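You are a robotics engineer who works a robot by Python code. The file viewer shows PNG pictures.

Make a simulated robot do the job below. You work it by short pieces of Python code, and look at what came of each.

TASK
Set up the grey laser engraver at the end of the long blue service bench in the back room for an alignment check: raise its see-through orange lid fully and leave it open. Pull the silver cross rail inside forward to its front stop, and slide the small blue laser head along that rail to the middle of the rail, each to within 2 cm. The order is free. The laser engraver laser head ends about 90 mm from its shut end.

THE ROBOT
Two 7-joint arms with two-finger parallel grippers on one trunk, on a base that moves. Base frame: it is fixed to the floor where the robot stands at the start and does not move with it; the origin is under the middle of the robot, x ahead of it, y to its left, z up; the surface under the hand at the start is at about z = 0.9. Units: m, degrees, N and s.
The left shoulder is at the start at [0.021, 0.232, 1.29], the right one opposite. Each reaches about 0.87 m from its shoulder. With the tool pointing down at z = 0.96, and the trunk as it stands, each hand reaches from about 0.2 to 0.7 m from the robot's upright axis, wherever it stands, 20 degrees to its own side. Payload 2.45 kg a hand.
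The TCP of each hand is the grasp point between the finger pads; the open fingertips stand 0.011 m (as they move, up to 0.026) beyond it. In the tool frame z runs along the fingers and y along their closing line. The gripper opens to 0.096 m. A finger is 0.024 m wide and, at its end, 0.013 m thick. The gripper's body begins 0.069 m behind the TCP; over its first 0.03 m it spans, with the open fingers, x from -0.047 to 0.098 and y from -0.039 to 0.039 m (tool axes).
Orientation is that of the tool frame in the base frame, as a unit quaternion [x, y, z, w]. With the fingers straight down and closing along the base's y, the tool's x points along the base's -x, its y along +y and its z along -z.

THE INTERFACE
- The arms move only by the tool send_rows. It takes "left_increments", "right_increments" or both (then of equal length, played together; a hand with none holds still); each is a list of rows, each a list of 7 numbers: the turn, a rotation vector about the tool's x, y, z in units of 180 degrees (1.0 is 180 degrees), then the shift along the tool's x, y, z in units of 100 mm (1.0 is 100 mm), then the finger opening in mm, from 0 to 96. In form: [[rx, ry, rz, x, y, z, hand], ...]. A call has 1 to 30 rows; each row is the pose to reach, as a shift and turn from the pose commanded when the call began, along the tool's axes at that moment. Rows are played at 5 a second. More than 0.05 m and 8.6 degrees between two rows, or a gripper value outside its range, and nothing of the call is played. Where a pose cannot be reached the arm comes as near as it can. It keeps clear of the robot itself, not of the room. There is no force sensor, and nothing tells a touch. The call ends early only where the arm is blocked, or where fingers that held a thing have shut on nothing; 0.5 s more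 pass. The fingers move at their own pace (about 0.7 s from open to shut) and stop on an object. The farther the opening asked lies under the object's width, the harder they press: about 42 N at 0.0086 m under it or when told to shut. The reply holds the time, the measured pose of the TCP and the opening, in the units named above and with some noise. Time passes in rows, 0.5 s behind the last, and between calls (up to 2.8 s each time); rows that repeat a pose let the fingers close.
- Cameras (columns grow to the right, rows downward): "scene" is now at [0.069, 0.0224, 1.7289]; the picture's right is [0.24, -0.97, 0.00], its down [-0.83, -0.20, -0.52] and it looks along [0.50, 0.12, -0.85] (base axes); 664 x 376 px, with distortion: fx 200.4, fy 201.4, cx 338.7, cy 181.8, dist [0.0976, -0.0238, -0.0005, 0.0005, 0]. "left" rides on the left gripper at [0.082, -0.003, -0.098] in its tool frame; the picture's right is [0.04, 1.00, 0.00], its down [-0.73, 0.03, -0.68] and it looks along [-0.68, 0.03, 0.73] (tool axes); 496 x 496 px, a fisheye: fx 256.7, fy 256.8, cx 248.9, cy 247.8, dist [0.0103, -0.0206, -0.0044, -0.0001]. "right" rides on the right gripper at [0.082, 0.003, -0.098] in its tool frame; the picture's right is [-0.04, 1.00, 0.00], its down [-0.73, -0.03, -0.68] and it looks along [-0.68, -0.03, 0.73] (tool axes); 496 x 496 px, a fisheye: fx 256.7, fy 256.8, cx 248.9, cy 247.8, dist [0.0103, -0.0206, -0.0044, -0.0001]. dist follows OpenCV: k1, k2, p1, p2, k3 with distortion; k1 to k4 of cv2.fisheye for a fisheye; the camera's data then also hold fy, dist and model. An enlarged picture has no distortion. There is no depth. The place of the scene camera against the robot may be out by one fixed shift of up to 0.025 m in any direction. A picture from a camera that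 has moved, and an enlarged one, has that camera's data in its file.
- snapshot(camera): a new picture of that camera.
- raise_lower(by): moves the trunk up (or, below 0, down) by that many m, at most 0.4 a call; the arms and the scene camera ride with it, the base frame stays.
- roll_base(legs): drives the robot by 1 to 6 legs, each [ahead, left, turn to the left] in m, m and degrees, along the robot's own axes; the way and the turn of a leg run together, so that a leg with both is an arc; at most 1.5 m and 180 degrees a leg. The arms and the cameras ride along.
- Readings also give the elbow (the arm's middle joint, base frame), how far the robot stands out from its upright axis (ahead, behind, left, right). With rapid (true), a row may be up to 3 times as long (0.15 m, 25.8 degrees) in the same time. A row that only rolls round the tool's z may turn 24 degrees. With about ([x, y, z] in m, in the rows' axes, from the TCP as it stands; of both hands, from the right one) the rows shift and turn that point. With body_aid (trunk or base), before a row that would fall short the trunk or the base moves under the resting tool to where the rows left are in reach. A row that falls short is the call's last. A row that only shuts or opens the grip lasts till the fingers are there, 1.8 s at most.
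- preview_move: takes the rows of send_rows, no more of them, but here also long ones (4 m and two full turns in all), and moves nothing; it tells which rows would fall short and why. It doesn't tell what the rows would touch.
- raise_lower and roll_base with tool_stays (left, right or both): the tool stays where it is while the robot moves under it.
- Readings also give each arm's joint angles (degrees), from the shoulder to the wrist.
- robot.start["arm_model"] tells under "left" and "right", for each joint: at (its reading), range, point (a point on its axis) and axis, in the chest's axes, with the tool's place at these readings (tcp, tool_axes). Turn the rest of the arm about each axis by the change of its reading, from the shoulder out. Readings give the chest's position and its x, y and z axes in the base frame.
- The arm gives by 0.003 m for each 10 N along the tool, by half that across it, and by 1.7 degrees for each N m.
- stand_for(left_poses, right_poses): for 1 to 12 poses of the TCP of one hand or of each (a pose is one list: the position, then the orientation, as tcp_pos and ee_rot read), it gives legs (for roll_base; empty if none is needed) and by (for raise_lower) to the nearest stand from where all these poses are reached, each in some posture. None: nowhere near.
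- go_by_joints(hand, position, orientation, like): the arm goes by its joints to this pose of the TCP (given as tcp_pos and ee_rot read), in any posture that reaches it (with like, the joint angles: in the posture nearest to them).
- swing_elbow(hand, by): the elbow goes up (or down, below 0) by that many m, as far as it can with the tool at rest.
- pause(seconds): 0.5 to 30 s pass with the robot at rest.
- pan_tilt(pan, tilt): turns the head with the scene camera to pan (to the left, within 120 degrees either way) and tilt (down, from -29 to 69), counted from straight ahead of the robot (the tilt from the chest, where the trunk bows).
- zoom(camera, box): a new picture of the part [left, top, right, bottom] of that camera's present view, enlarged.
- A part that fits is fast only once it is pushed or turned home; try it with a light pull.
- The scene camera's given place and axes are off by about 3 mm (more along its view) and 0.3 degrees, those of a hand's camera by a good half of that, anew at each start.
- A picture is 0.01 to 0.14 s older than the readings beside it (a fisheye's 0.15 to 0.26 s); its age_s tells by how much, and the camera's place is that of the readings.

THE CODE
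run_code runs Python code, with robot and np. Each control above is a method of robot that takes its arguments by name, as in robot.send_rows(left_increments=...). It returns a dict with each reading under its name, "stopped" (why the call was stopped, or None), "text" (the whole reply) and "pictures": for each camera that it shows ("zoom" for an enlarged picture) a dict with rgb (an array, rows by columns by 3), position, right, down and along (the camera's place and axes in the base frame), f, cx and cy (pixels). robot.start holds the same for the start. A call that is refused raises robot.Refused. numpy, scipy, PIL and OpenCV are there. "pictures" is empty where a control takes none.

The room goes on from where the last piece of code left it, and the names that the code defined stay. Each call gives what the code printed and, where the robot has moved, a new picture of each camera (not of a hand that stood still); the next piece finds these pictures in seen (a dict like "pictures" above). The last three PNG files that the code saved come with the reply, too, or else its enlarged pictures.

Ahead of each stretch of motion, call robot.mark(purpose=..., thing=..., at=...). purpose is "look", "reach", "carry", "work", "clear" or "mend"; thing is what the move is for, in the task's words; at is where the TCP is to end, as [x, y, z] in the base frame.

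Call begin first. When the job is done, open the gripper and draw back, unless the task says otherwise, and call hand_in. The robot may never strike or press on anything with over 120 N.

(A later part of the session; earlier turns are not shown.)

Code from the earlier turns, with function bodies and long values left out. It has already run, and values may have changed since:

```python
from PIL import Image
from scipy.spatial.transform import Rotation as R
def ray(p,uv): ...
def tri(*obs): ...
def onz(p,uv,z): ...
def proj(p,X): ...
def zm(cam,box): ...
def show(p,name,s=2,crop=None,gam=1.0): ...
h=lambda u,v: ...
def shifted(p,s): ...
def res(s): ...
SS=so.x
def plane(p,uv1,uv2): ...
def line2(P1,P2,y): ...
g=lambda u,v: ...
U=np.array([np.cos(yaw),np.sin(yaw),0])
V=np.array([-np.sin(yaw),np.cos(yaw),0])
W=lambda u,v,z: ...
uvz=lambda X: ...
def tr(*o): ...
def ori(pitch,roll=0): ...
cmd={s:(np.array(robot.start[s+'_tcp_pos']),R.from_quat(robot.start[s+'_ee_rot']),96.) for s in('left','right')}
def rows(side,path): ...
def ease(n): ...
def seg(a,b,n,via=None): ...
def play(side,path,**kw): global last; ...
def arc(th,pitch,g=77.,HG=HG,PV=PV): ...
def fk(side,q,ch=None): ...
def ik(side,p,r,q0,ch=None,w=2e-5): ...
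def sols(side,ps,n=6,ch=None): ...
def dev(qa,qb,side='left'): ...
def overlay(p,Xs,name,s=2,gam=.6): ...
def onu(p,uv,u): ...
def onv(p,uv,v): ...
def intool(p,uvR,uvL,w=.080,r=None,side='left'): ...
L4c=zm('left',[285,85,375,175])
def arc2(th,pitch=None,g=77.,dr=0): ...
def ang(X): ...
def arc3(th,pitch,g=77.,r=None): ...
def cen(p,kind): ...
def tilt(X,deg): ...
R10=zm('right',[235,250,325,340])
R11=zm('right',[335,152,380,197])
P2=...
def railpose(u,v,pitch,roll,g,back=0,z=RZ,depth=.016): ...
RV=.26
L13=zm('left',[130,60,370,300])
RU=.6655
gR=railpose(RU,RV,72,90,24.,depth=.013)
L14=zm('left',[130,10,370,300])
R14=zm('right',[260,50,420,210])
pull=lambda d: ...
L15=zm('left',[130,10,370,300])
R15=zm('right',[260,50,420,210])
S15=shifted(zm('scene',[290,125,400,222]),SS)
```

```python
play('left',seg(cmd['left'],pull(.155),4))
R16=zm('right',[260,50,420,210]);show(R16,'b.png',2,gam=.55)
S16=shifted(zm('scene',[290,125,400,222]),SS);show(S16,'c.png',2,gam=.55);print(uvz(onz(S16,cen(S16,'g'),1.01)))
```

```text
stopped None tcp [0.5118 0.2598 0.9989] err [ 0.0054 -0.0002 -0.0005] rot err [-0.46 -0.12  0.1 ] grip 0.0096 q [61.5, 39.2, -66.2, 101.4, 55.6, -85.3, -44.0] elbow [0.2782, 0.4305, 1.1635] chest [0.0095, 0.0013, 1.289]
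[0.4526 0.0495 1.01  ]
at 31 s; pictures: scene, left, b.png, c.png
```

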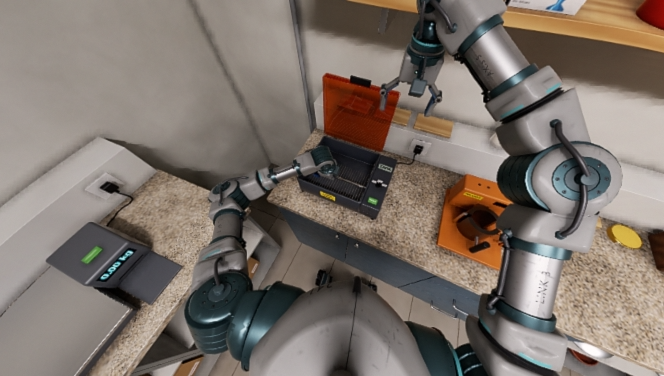

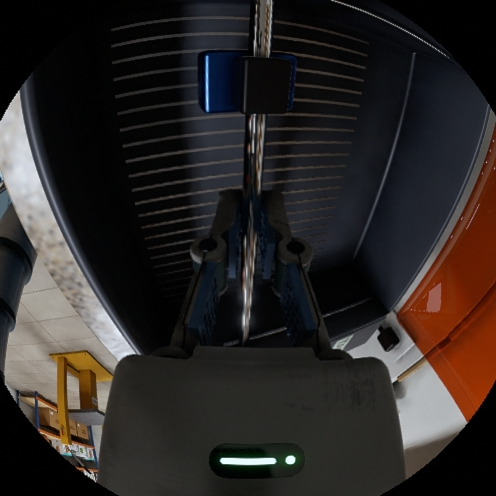

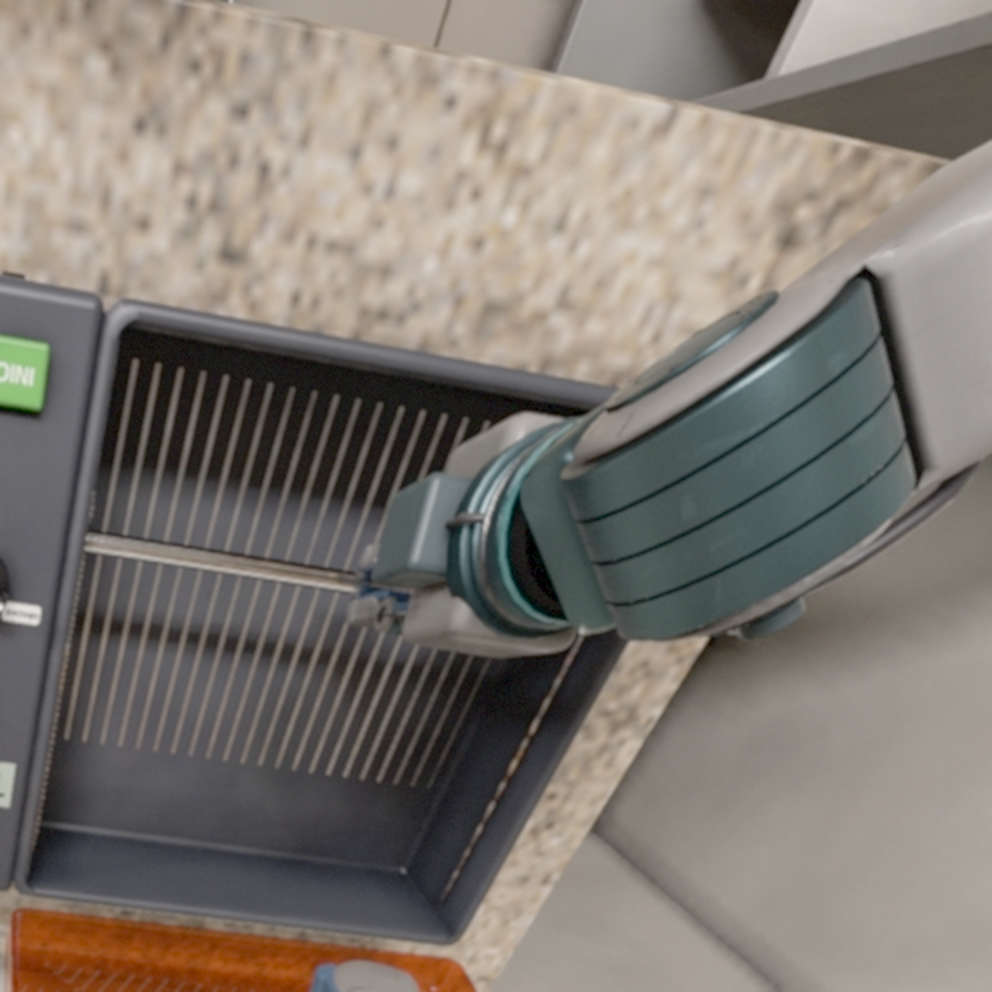

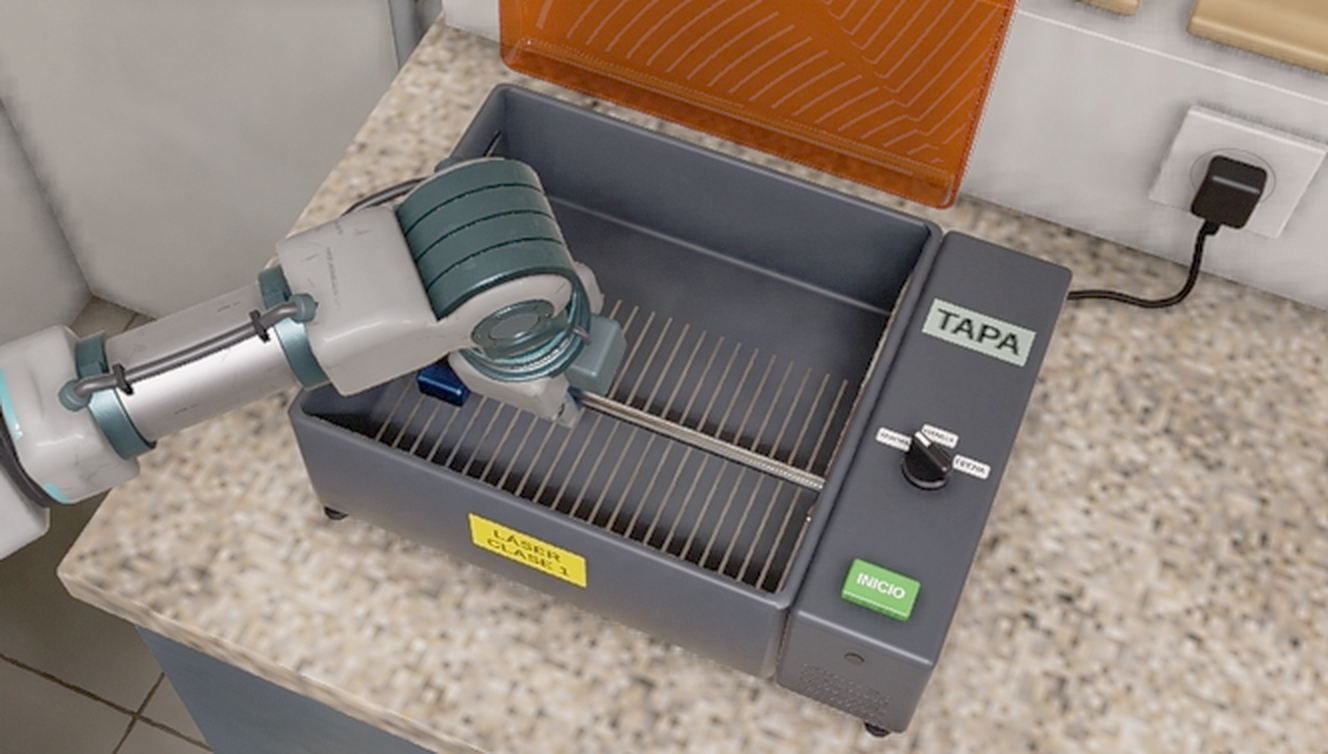

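```python
FU=.5158;HV=.330
gH=(W(FU-.0006,HV,1.0095),ori(88,90),38.)
st=railpose(.5152,RV,72,90,38.,depth=.013)
p3=[railpose(.5135,RV,72,90,38.,depth=.013),st]
rv=(st[1].inv()*gH[1]).as_rotvec();A_=uvz(st[0]);B_=uvz(gH[0])
for s,s2 in zip(ease(9),np.r_[ease(6),1,1,1]):
    p3.append((W(A_[0]+(B_[0]-A_[0])*s2,A_[1]+(B_[1]-A_[1])*s,A_[2]+(B_[2]-A_[2])*s2),st[1]*R.from_rotvec(rv*s2),38.))
pv=robot.preview_move(left_increments=rows('left',p3+[(gH[0]-.09*V,gH[1],17.)]))['text'];print(pv)
if 'every row' in pv:
    robot.mark(purpose='reach',thing='blue laser head',at=gH[0].round(4).tolist())
    play('left',p3)
    L17=zm('left',[150,90,350,310]);show(L17,'a.png',2,gam=.55)
    R17=zm('right',[260,50,420,210]);show(R17,'b.png',2,gam=.55)
```

```text
every row is in reach
stopped None tcp [0.5144 0.3306 1.009 ] err [-0.0008  0.0006 -0.0005] rot err [-0.11  0.01  0.16] grip 0.0375 q [67.8, 38.4, -66.3, 83.6, 70.2, -94.9, -59.4] elbow [0.2931, 0.4221, 1.1913] chest [0.0074, 0.0022, 1.2888]
at 33 s; pictures: scene, left, a.png, b.png
```

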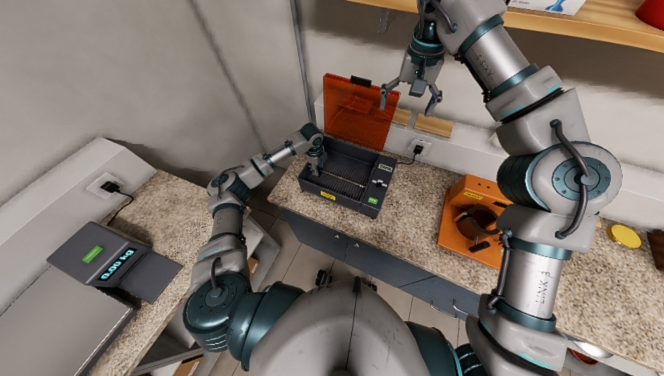

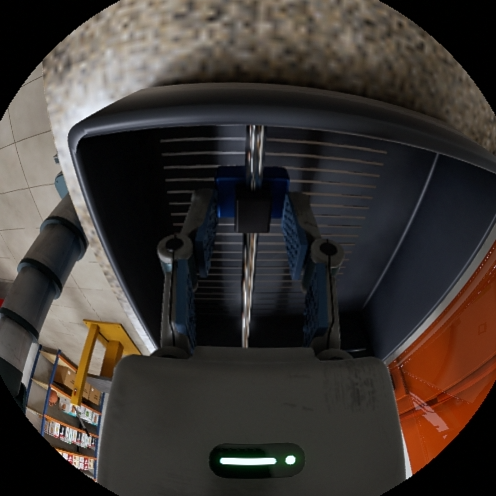

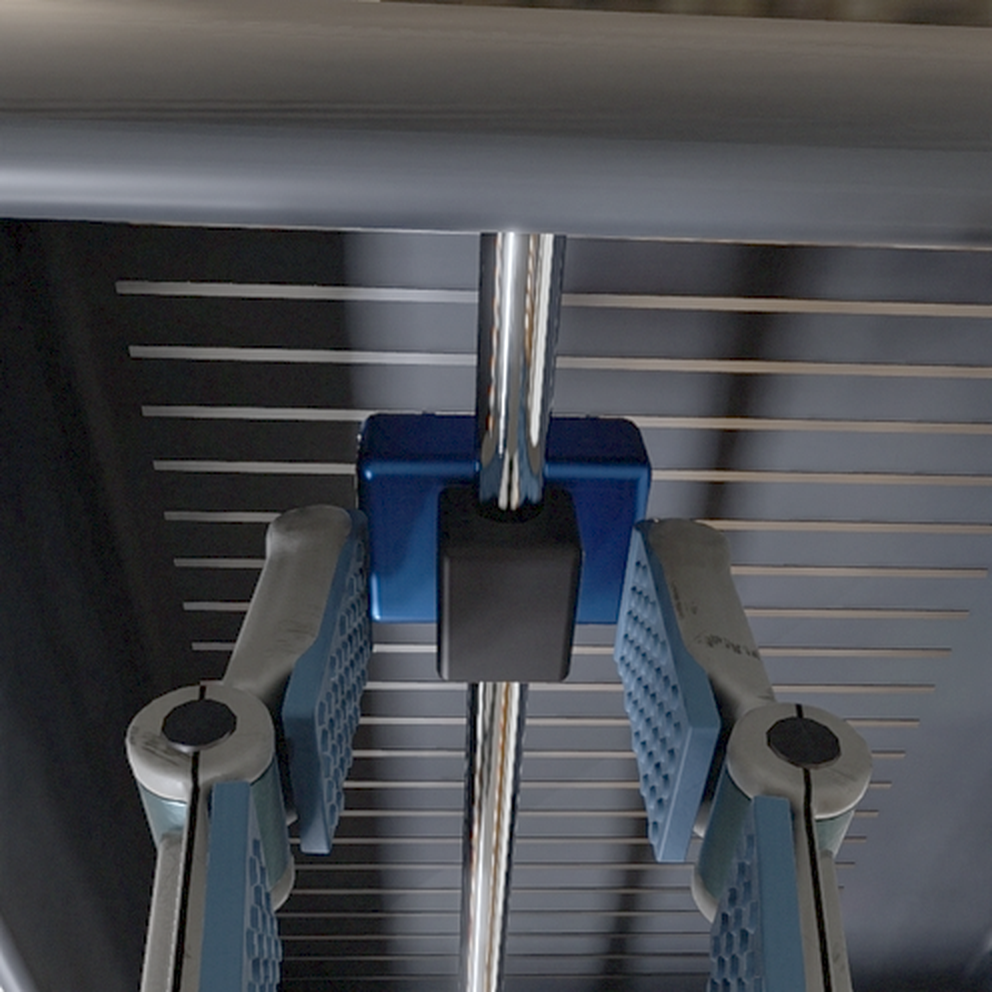

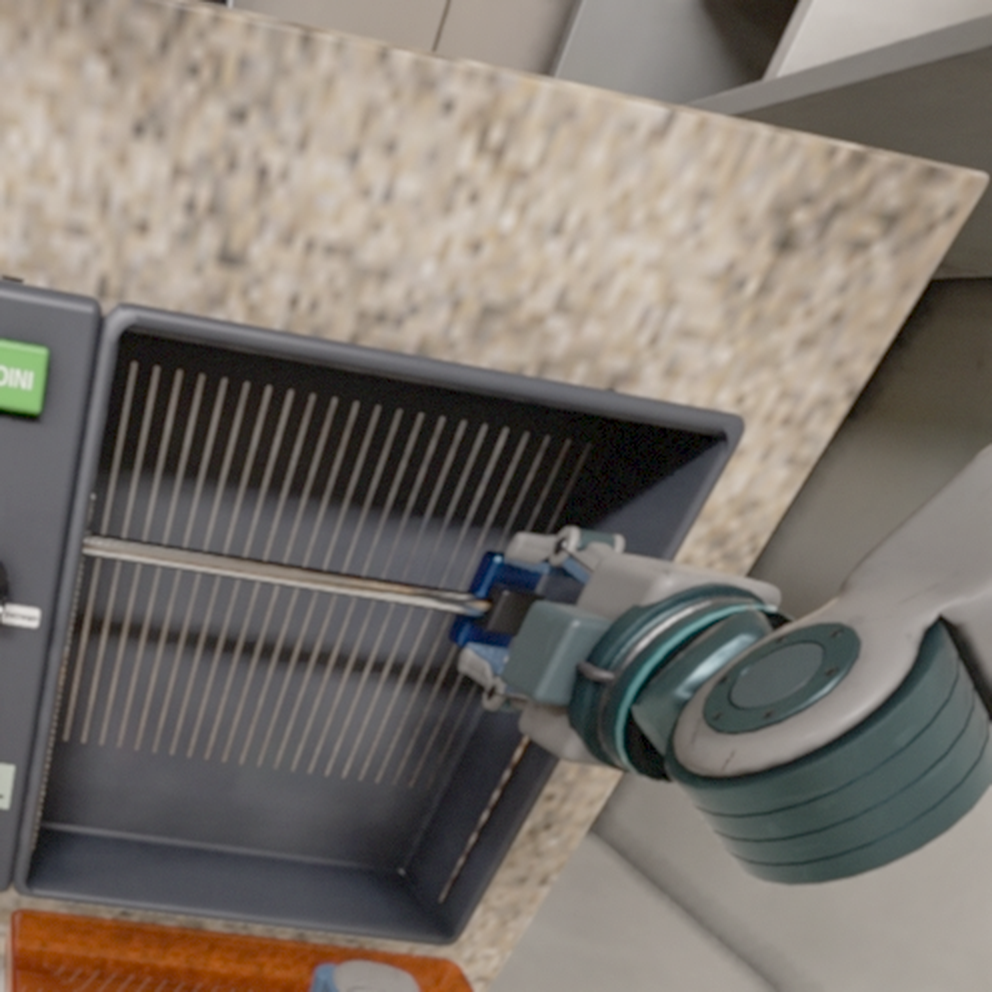

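```python
eH=(gH[0]-.090*V-.0005*U,gH[1],15.)
robot.mark(purpose='work',thing='blue laser head',at=eH[0].round(4).tolist())
play('left',[(gH[0],gH[1],15.)])
if .016<last['left_grip_width']<.024:
    play('left',seg(cmd['left'],eH,9))
L18=zm('left',[150,90,350,310]);show(L18,'a.png',2,gam=.55)
R18=zm('right',[260,50,420,210]);show(R18,'b.png',2,gam=.55)
S18=shifted(zm('scene',[290,125,400,222]),SS);show(S18,'c.png',2,gam=.55);print(uvz(onz(S18,cen(S18,'g'),1.01)))
```

```text
stopped None tcp [0.5155 0.3299 1.0092] err [ 0.0003 -0.0001 -0.0003] rot err [-0.04 -0.08  0.15] grip 0.0201 q [67.9, 38.2, -66.2, 83.3, 70.2, -94.9, -59.5] elbow [0.2931, 0.4221, 1.1913] chest [0.0077, 0.0022, 1.2887]
stopped None tcp [0.5153 0.2399 1.0089] err [ 0.0006 -0.0001 -0.0006] rot err [ 0.14  0.07 -0.01] grip 0.0201 q [67.9, 29.5, -67.4, 85.9, 68.0, -97.4, -48.9] elbow [0.3127, 0.3771, 1.1806] chest [0.0079, 0.0013, 1.2883]
[0.4525 0.0495 1.01  ]
at 36 s; pictures: scene, left, a.png, b.png, c.png
```

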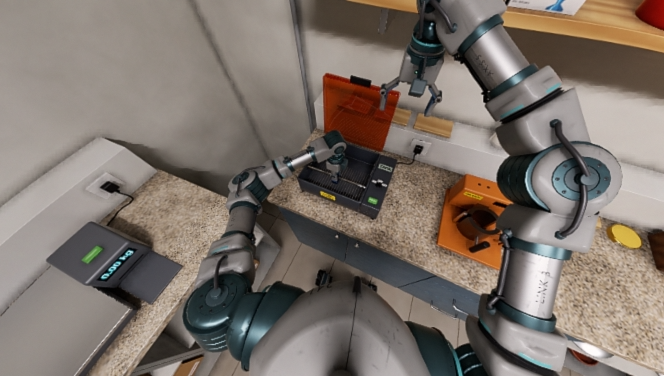

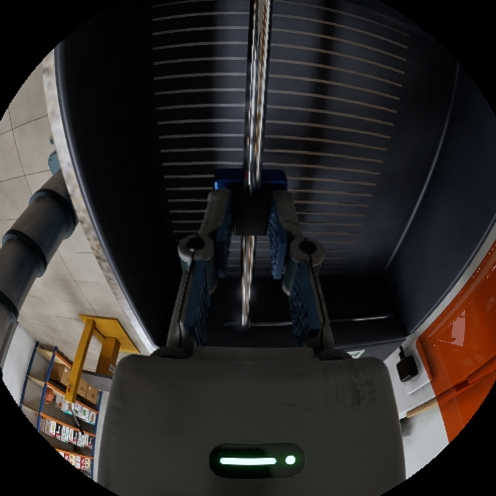

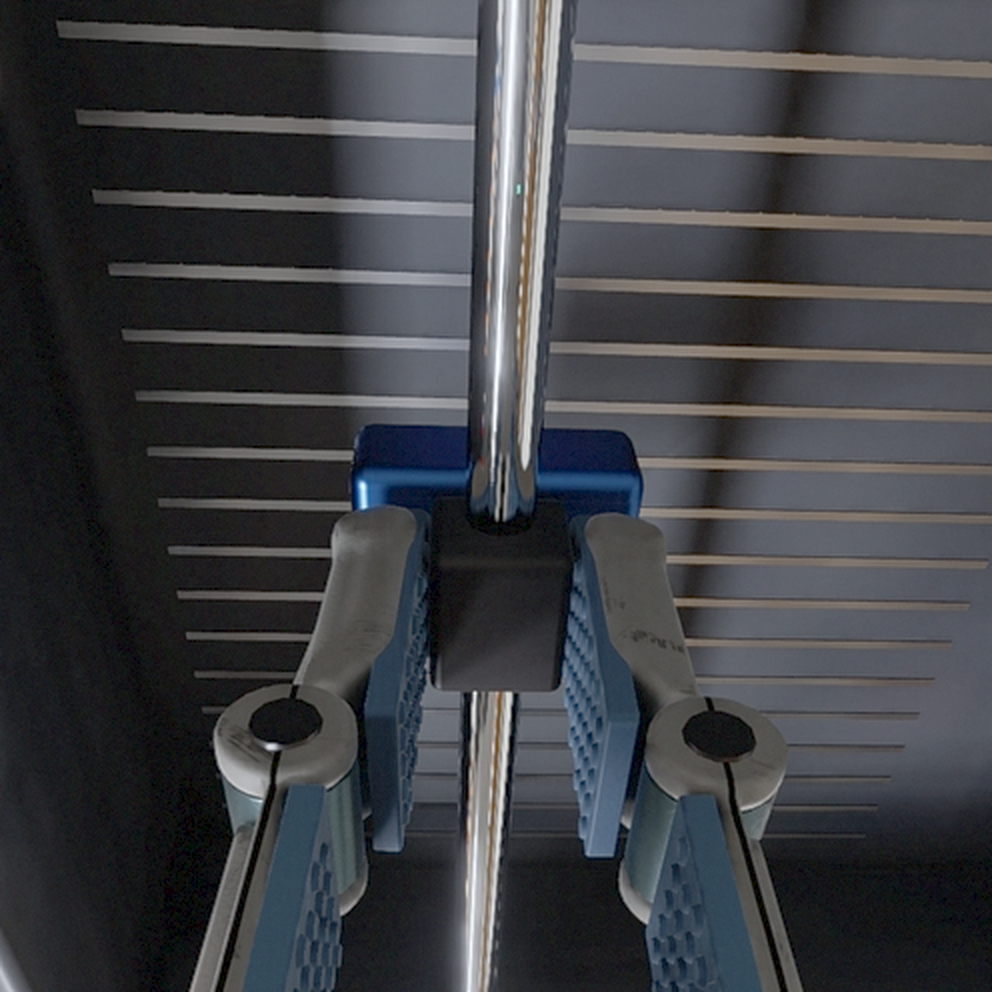

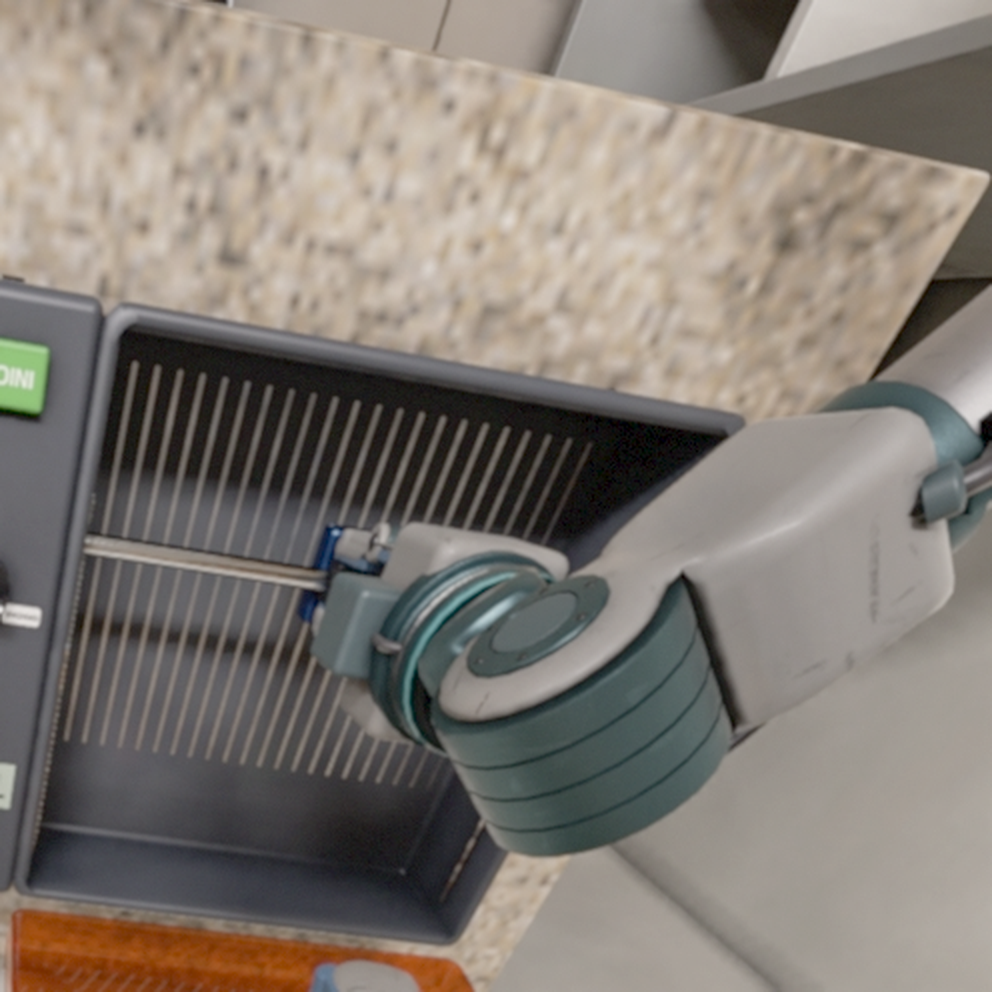

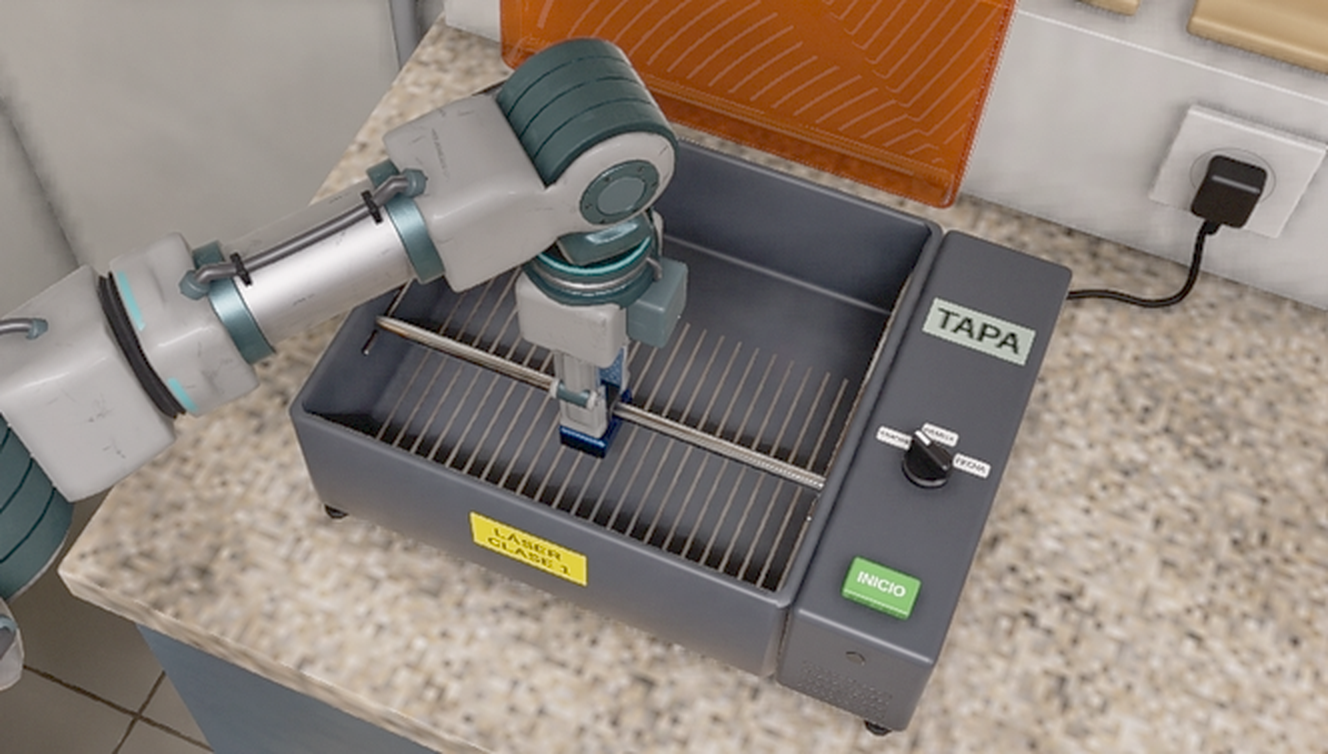

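```python
eL=uvz(onz(S18,h(376,322),.982));eR=uvz(onz(S18,h(823,484),.982));hb=(uvz(onz(S18,h(560,430),.973))+uvz(onz(S18,h(606,447),.973)))/2
print('rail ends',eL,eR,'mid',(eL+eR)/2,'head',hb)
if abs(hb[1]-(eL[1]+eR[1])/2)<.006:
    op=(eH[0],eH[1],45.);away=(W(.42,.33,1.17),ori(75,90),96.)
    p4=[op]+seg(op,away,10,via=W(.515,.24,1.13))
    pv=robot.preview_move(left_increments=rows('left',p4))['text'];print(pv)
    if 'every row' in pv:
        robot.mark(purpose='clear',thing='blue laser head',at=away[0].round(4).tolist())
        play('left',p4)
R19=zm('right',[260,50,420,210]);show(R19,'b.png',2,gam=.55)
S19=shifted(zm('scene',[280,65,420,222]),SS);show(S19,'c.png',2,gam=.6);print(uvz(onz(S19,cen(S19,'g'),1.01)))
R20=zm('right',[235,250,325,340]);Image.fromarray(np.hstack([R10['rgb'],R20['rgb']])).save('a.png')
```

```text
rail ends [0.5149 0.3833 0.982 ] [0.5155 0.1003 0.982 ] mid [0.5152 0.2418 0.982 ] head [0.4944 0.2388 0.973 ]
every row is in reach
stopped None tcp [0.4188 0.3301 1.1696] err [-0.0012  0.0001 -0.0004] rot err [-0.1  -0.12 -0.1 ] grip 0.0942 q [77.0, 55.7, -58.6, 116.6, 80.6, -101.2, -43.4] elbow [0.2306, 0.5006, 1.2567] chest [0.0072, 0.0023, 1.2885]
[0.4528 0.0501 1.01  ]
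at 39 s; pictures: scene, left, b.png, c.png, a.png
```

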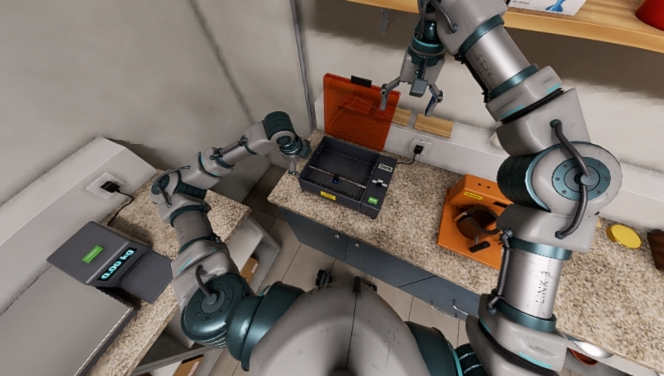

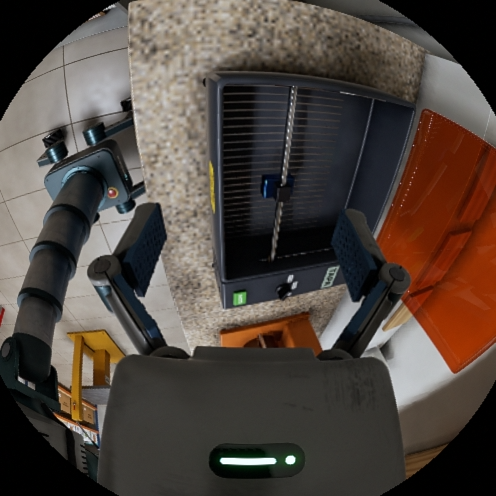

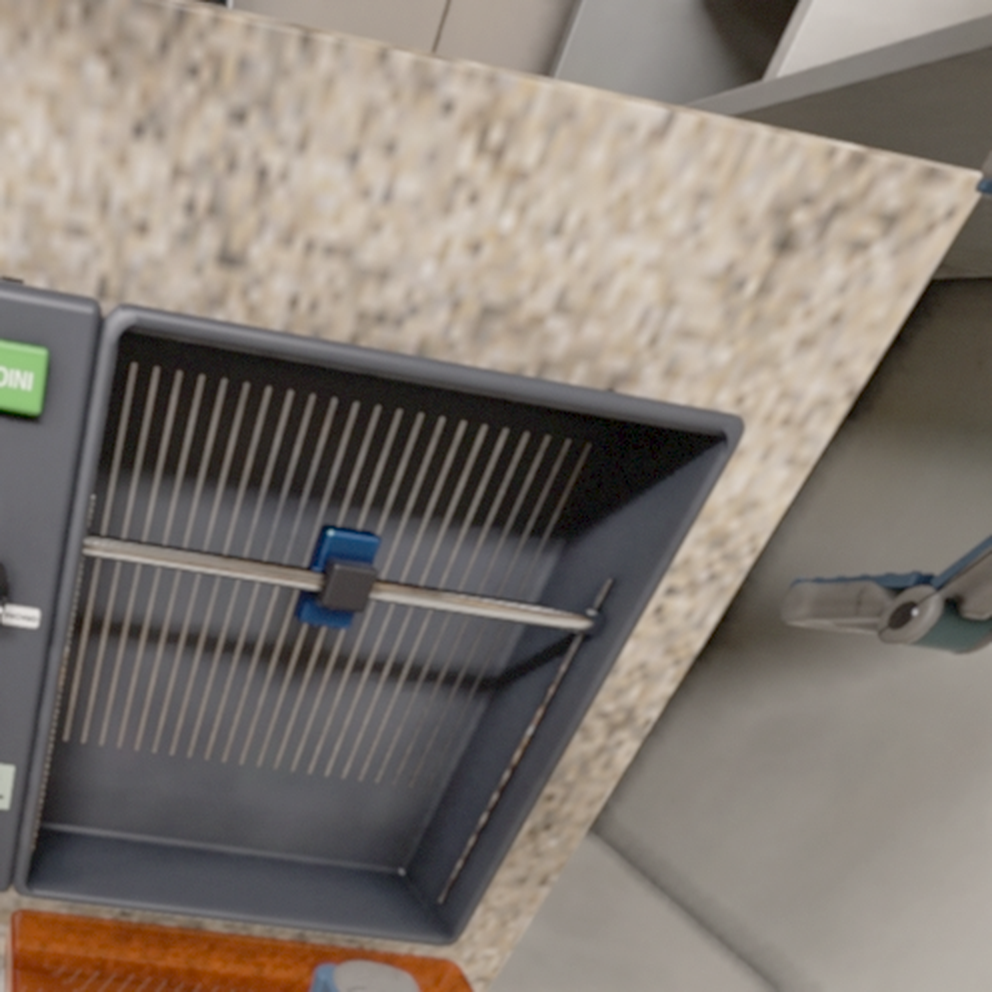

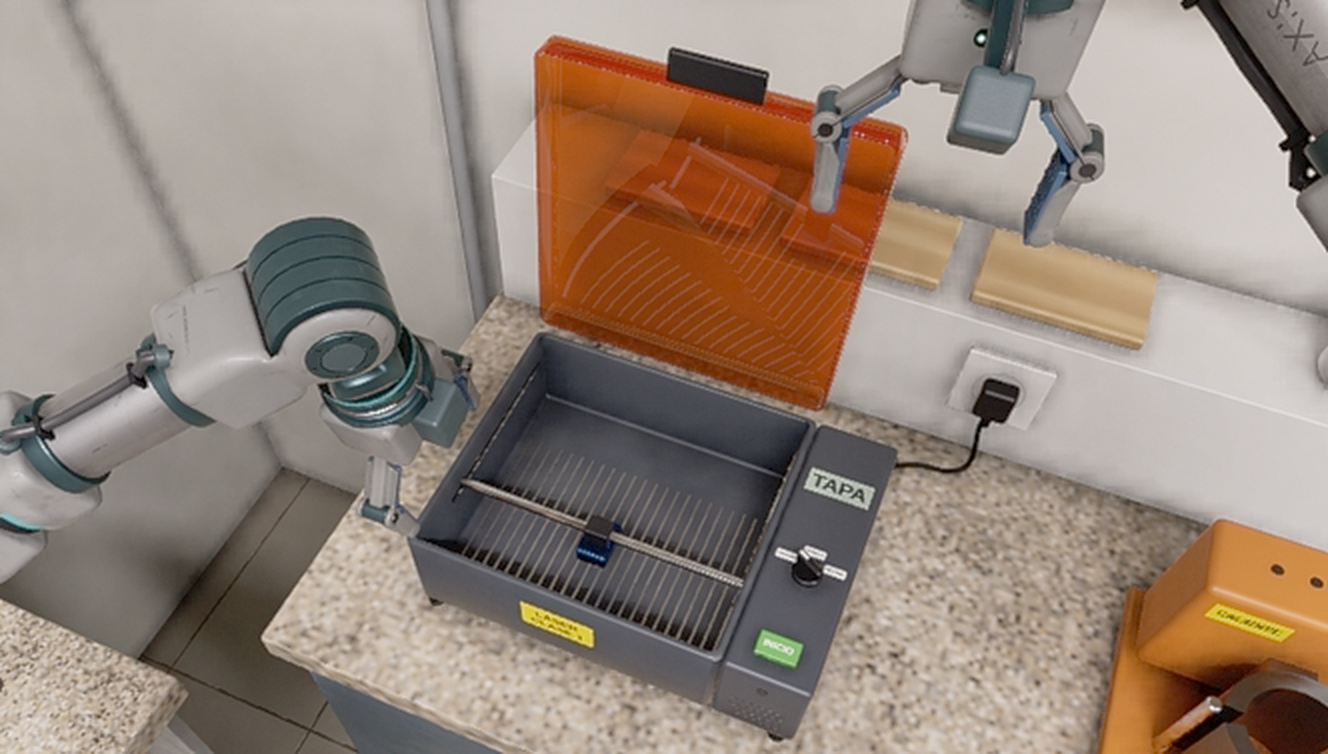

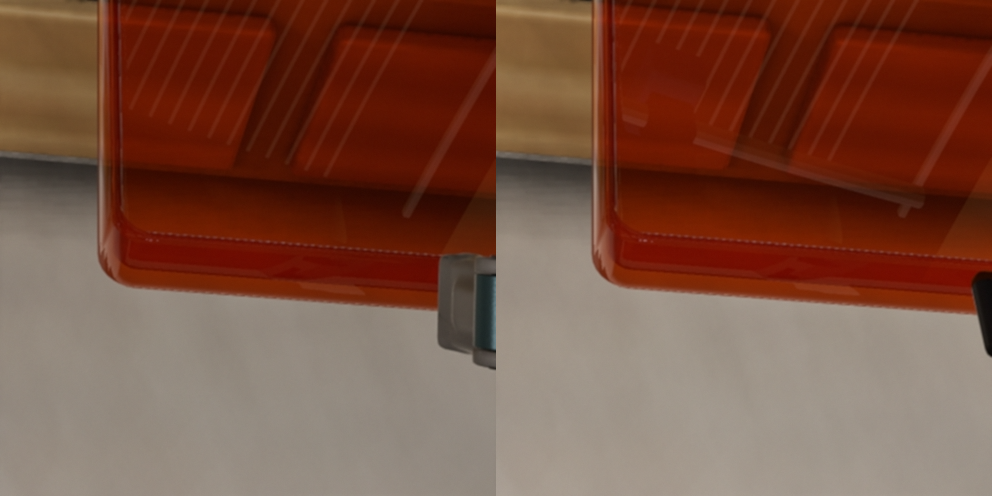

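Request:
hand_in()

```text
Handed in.
```

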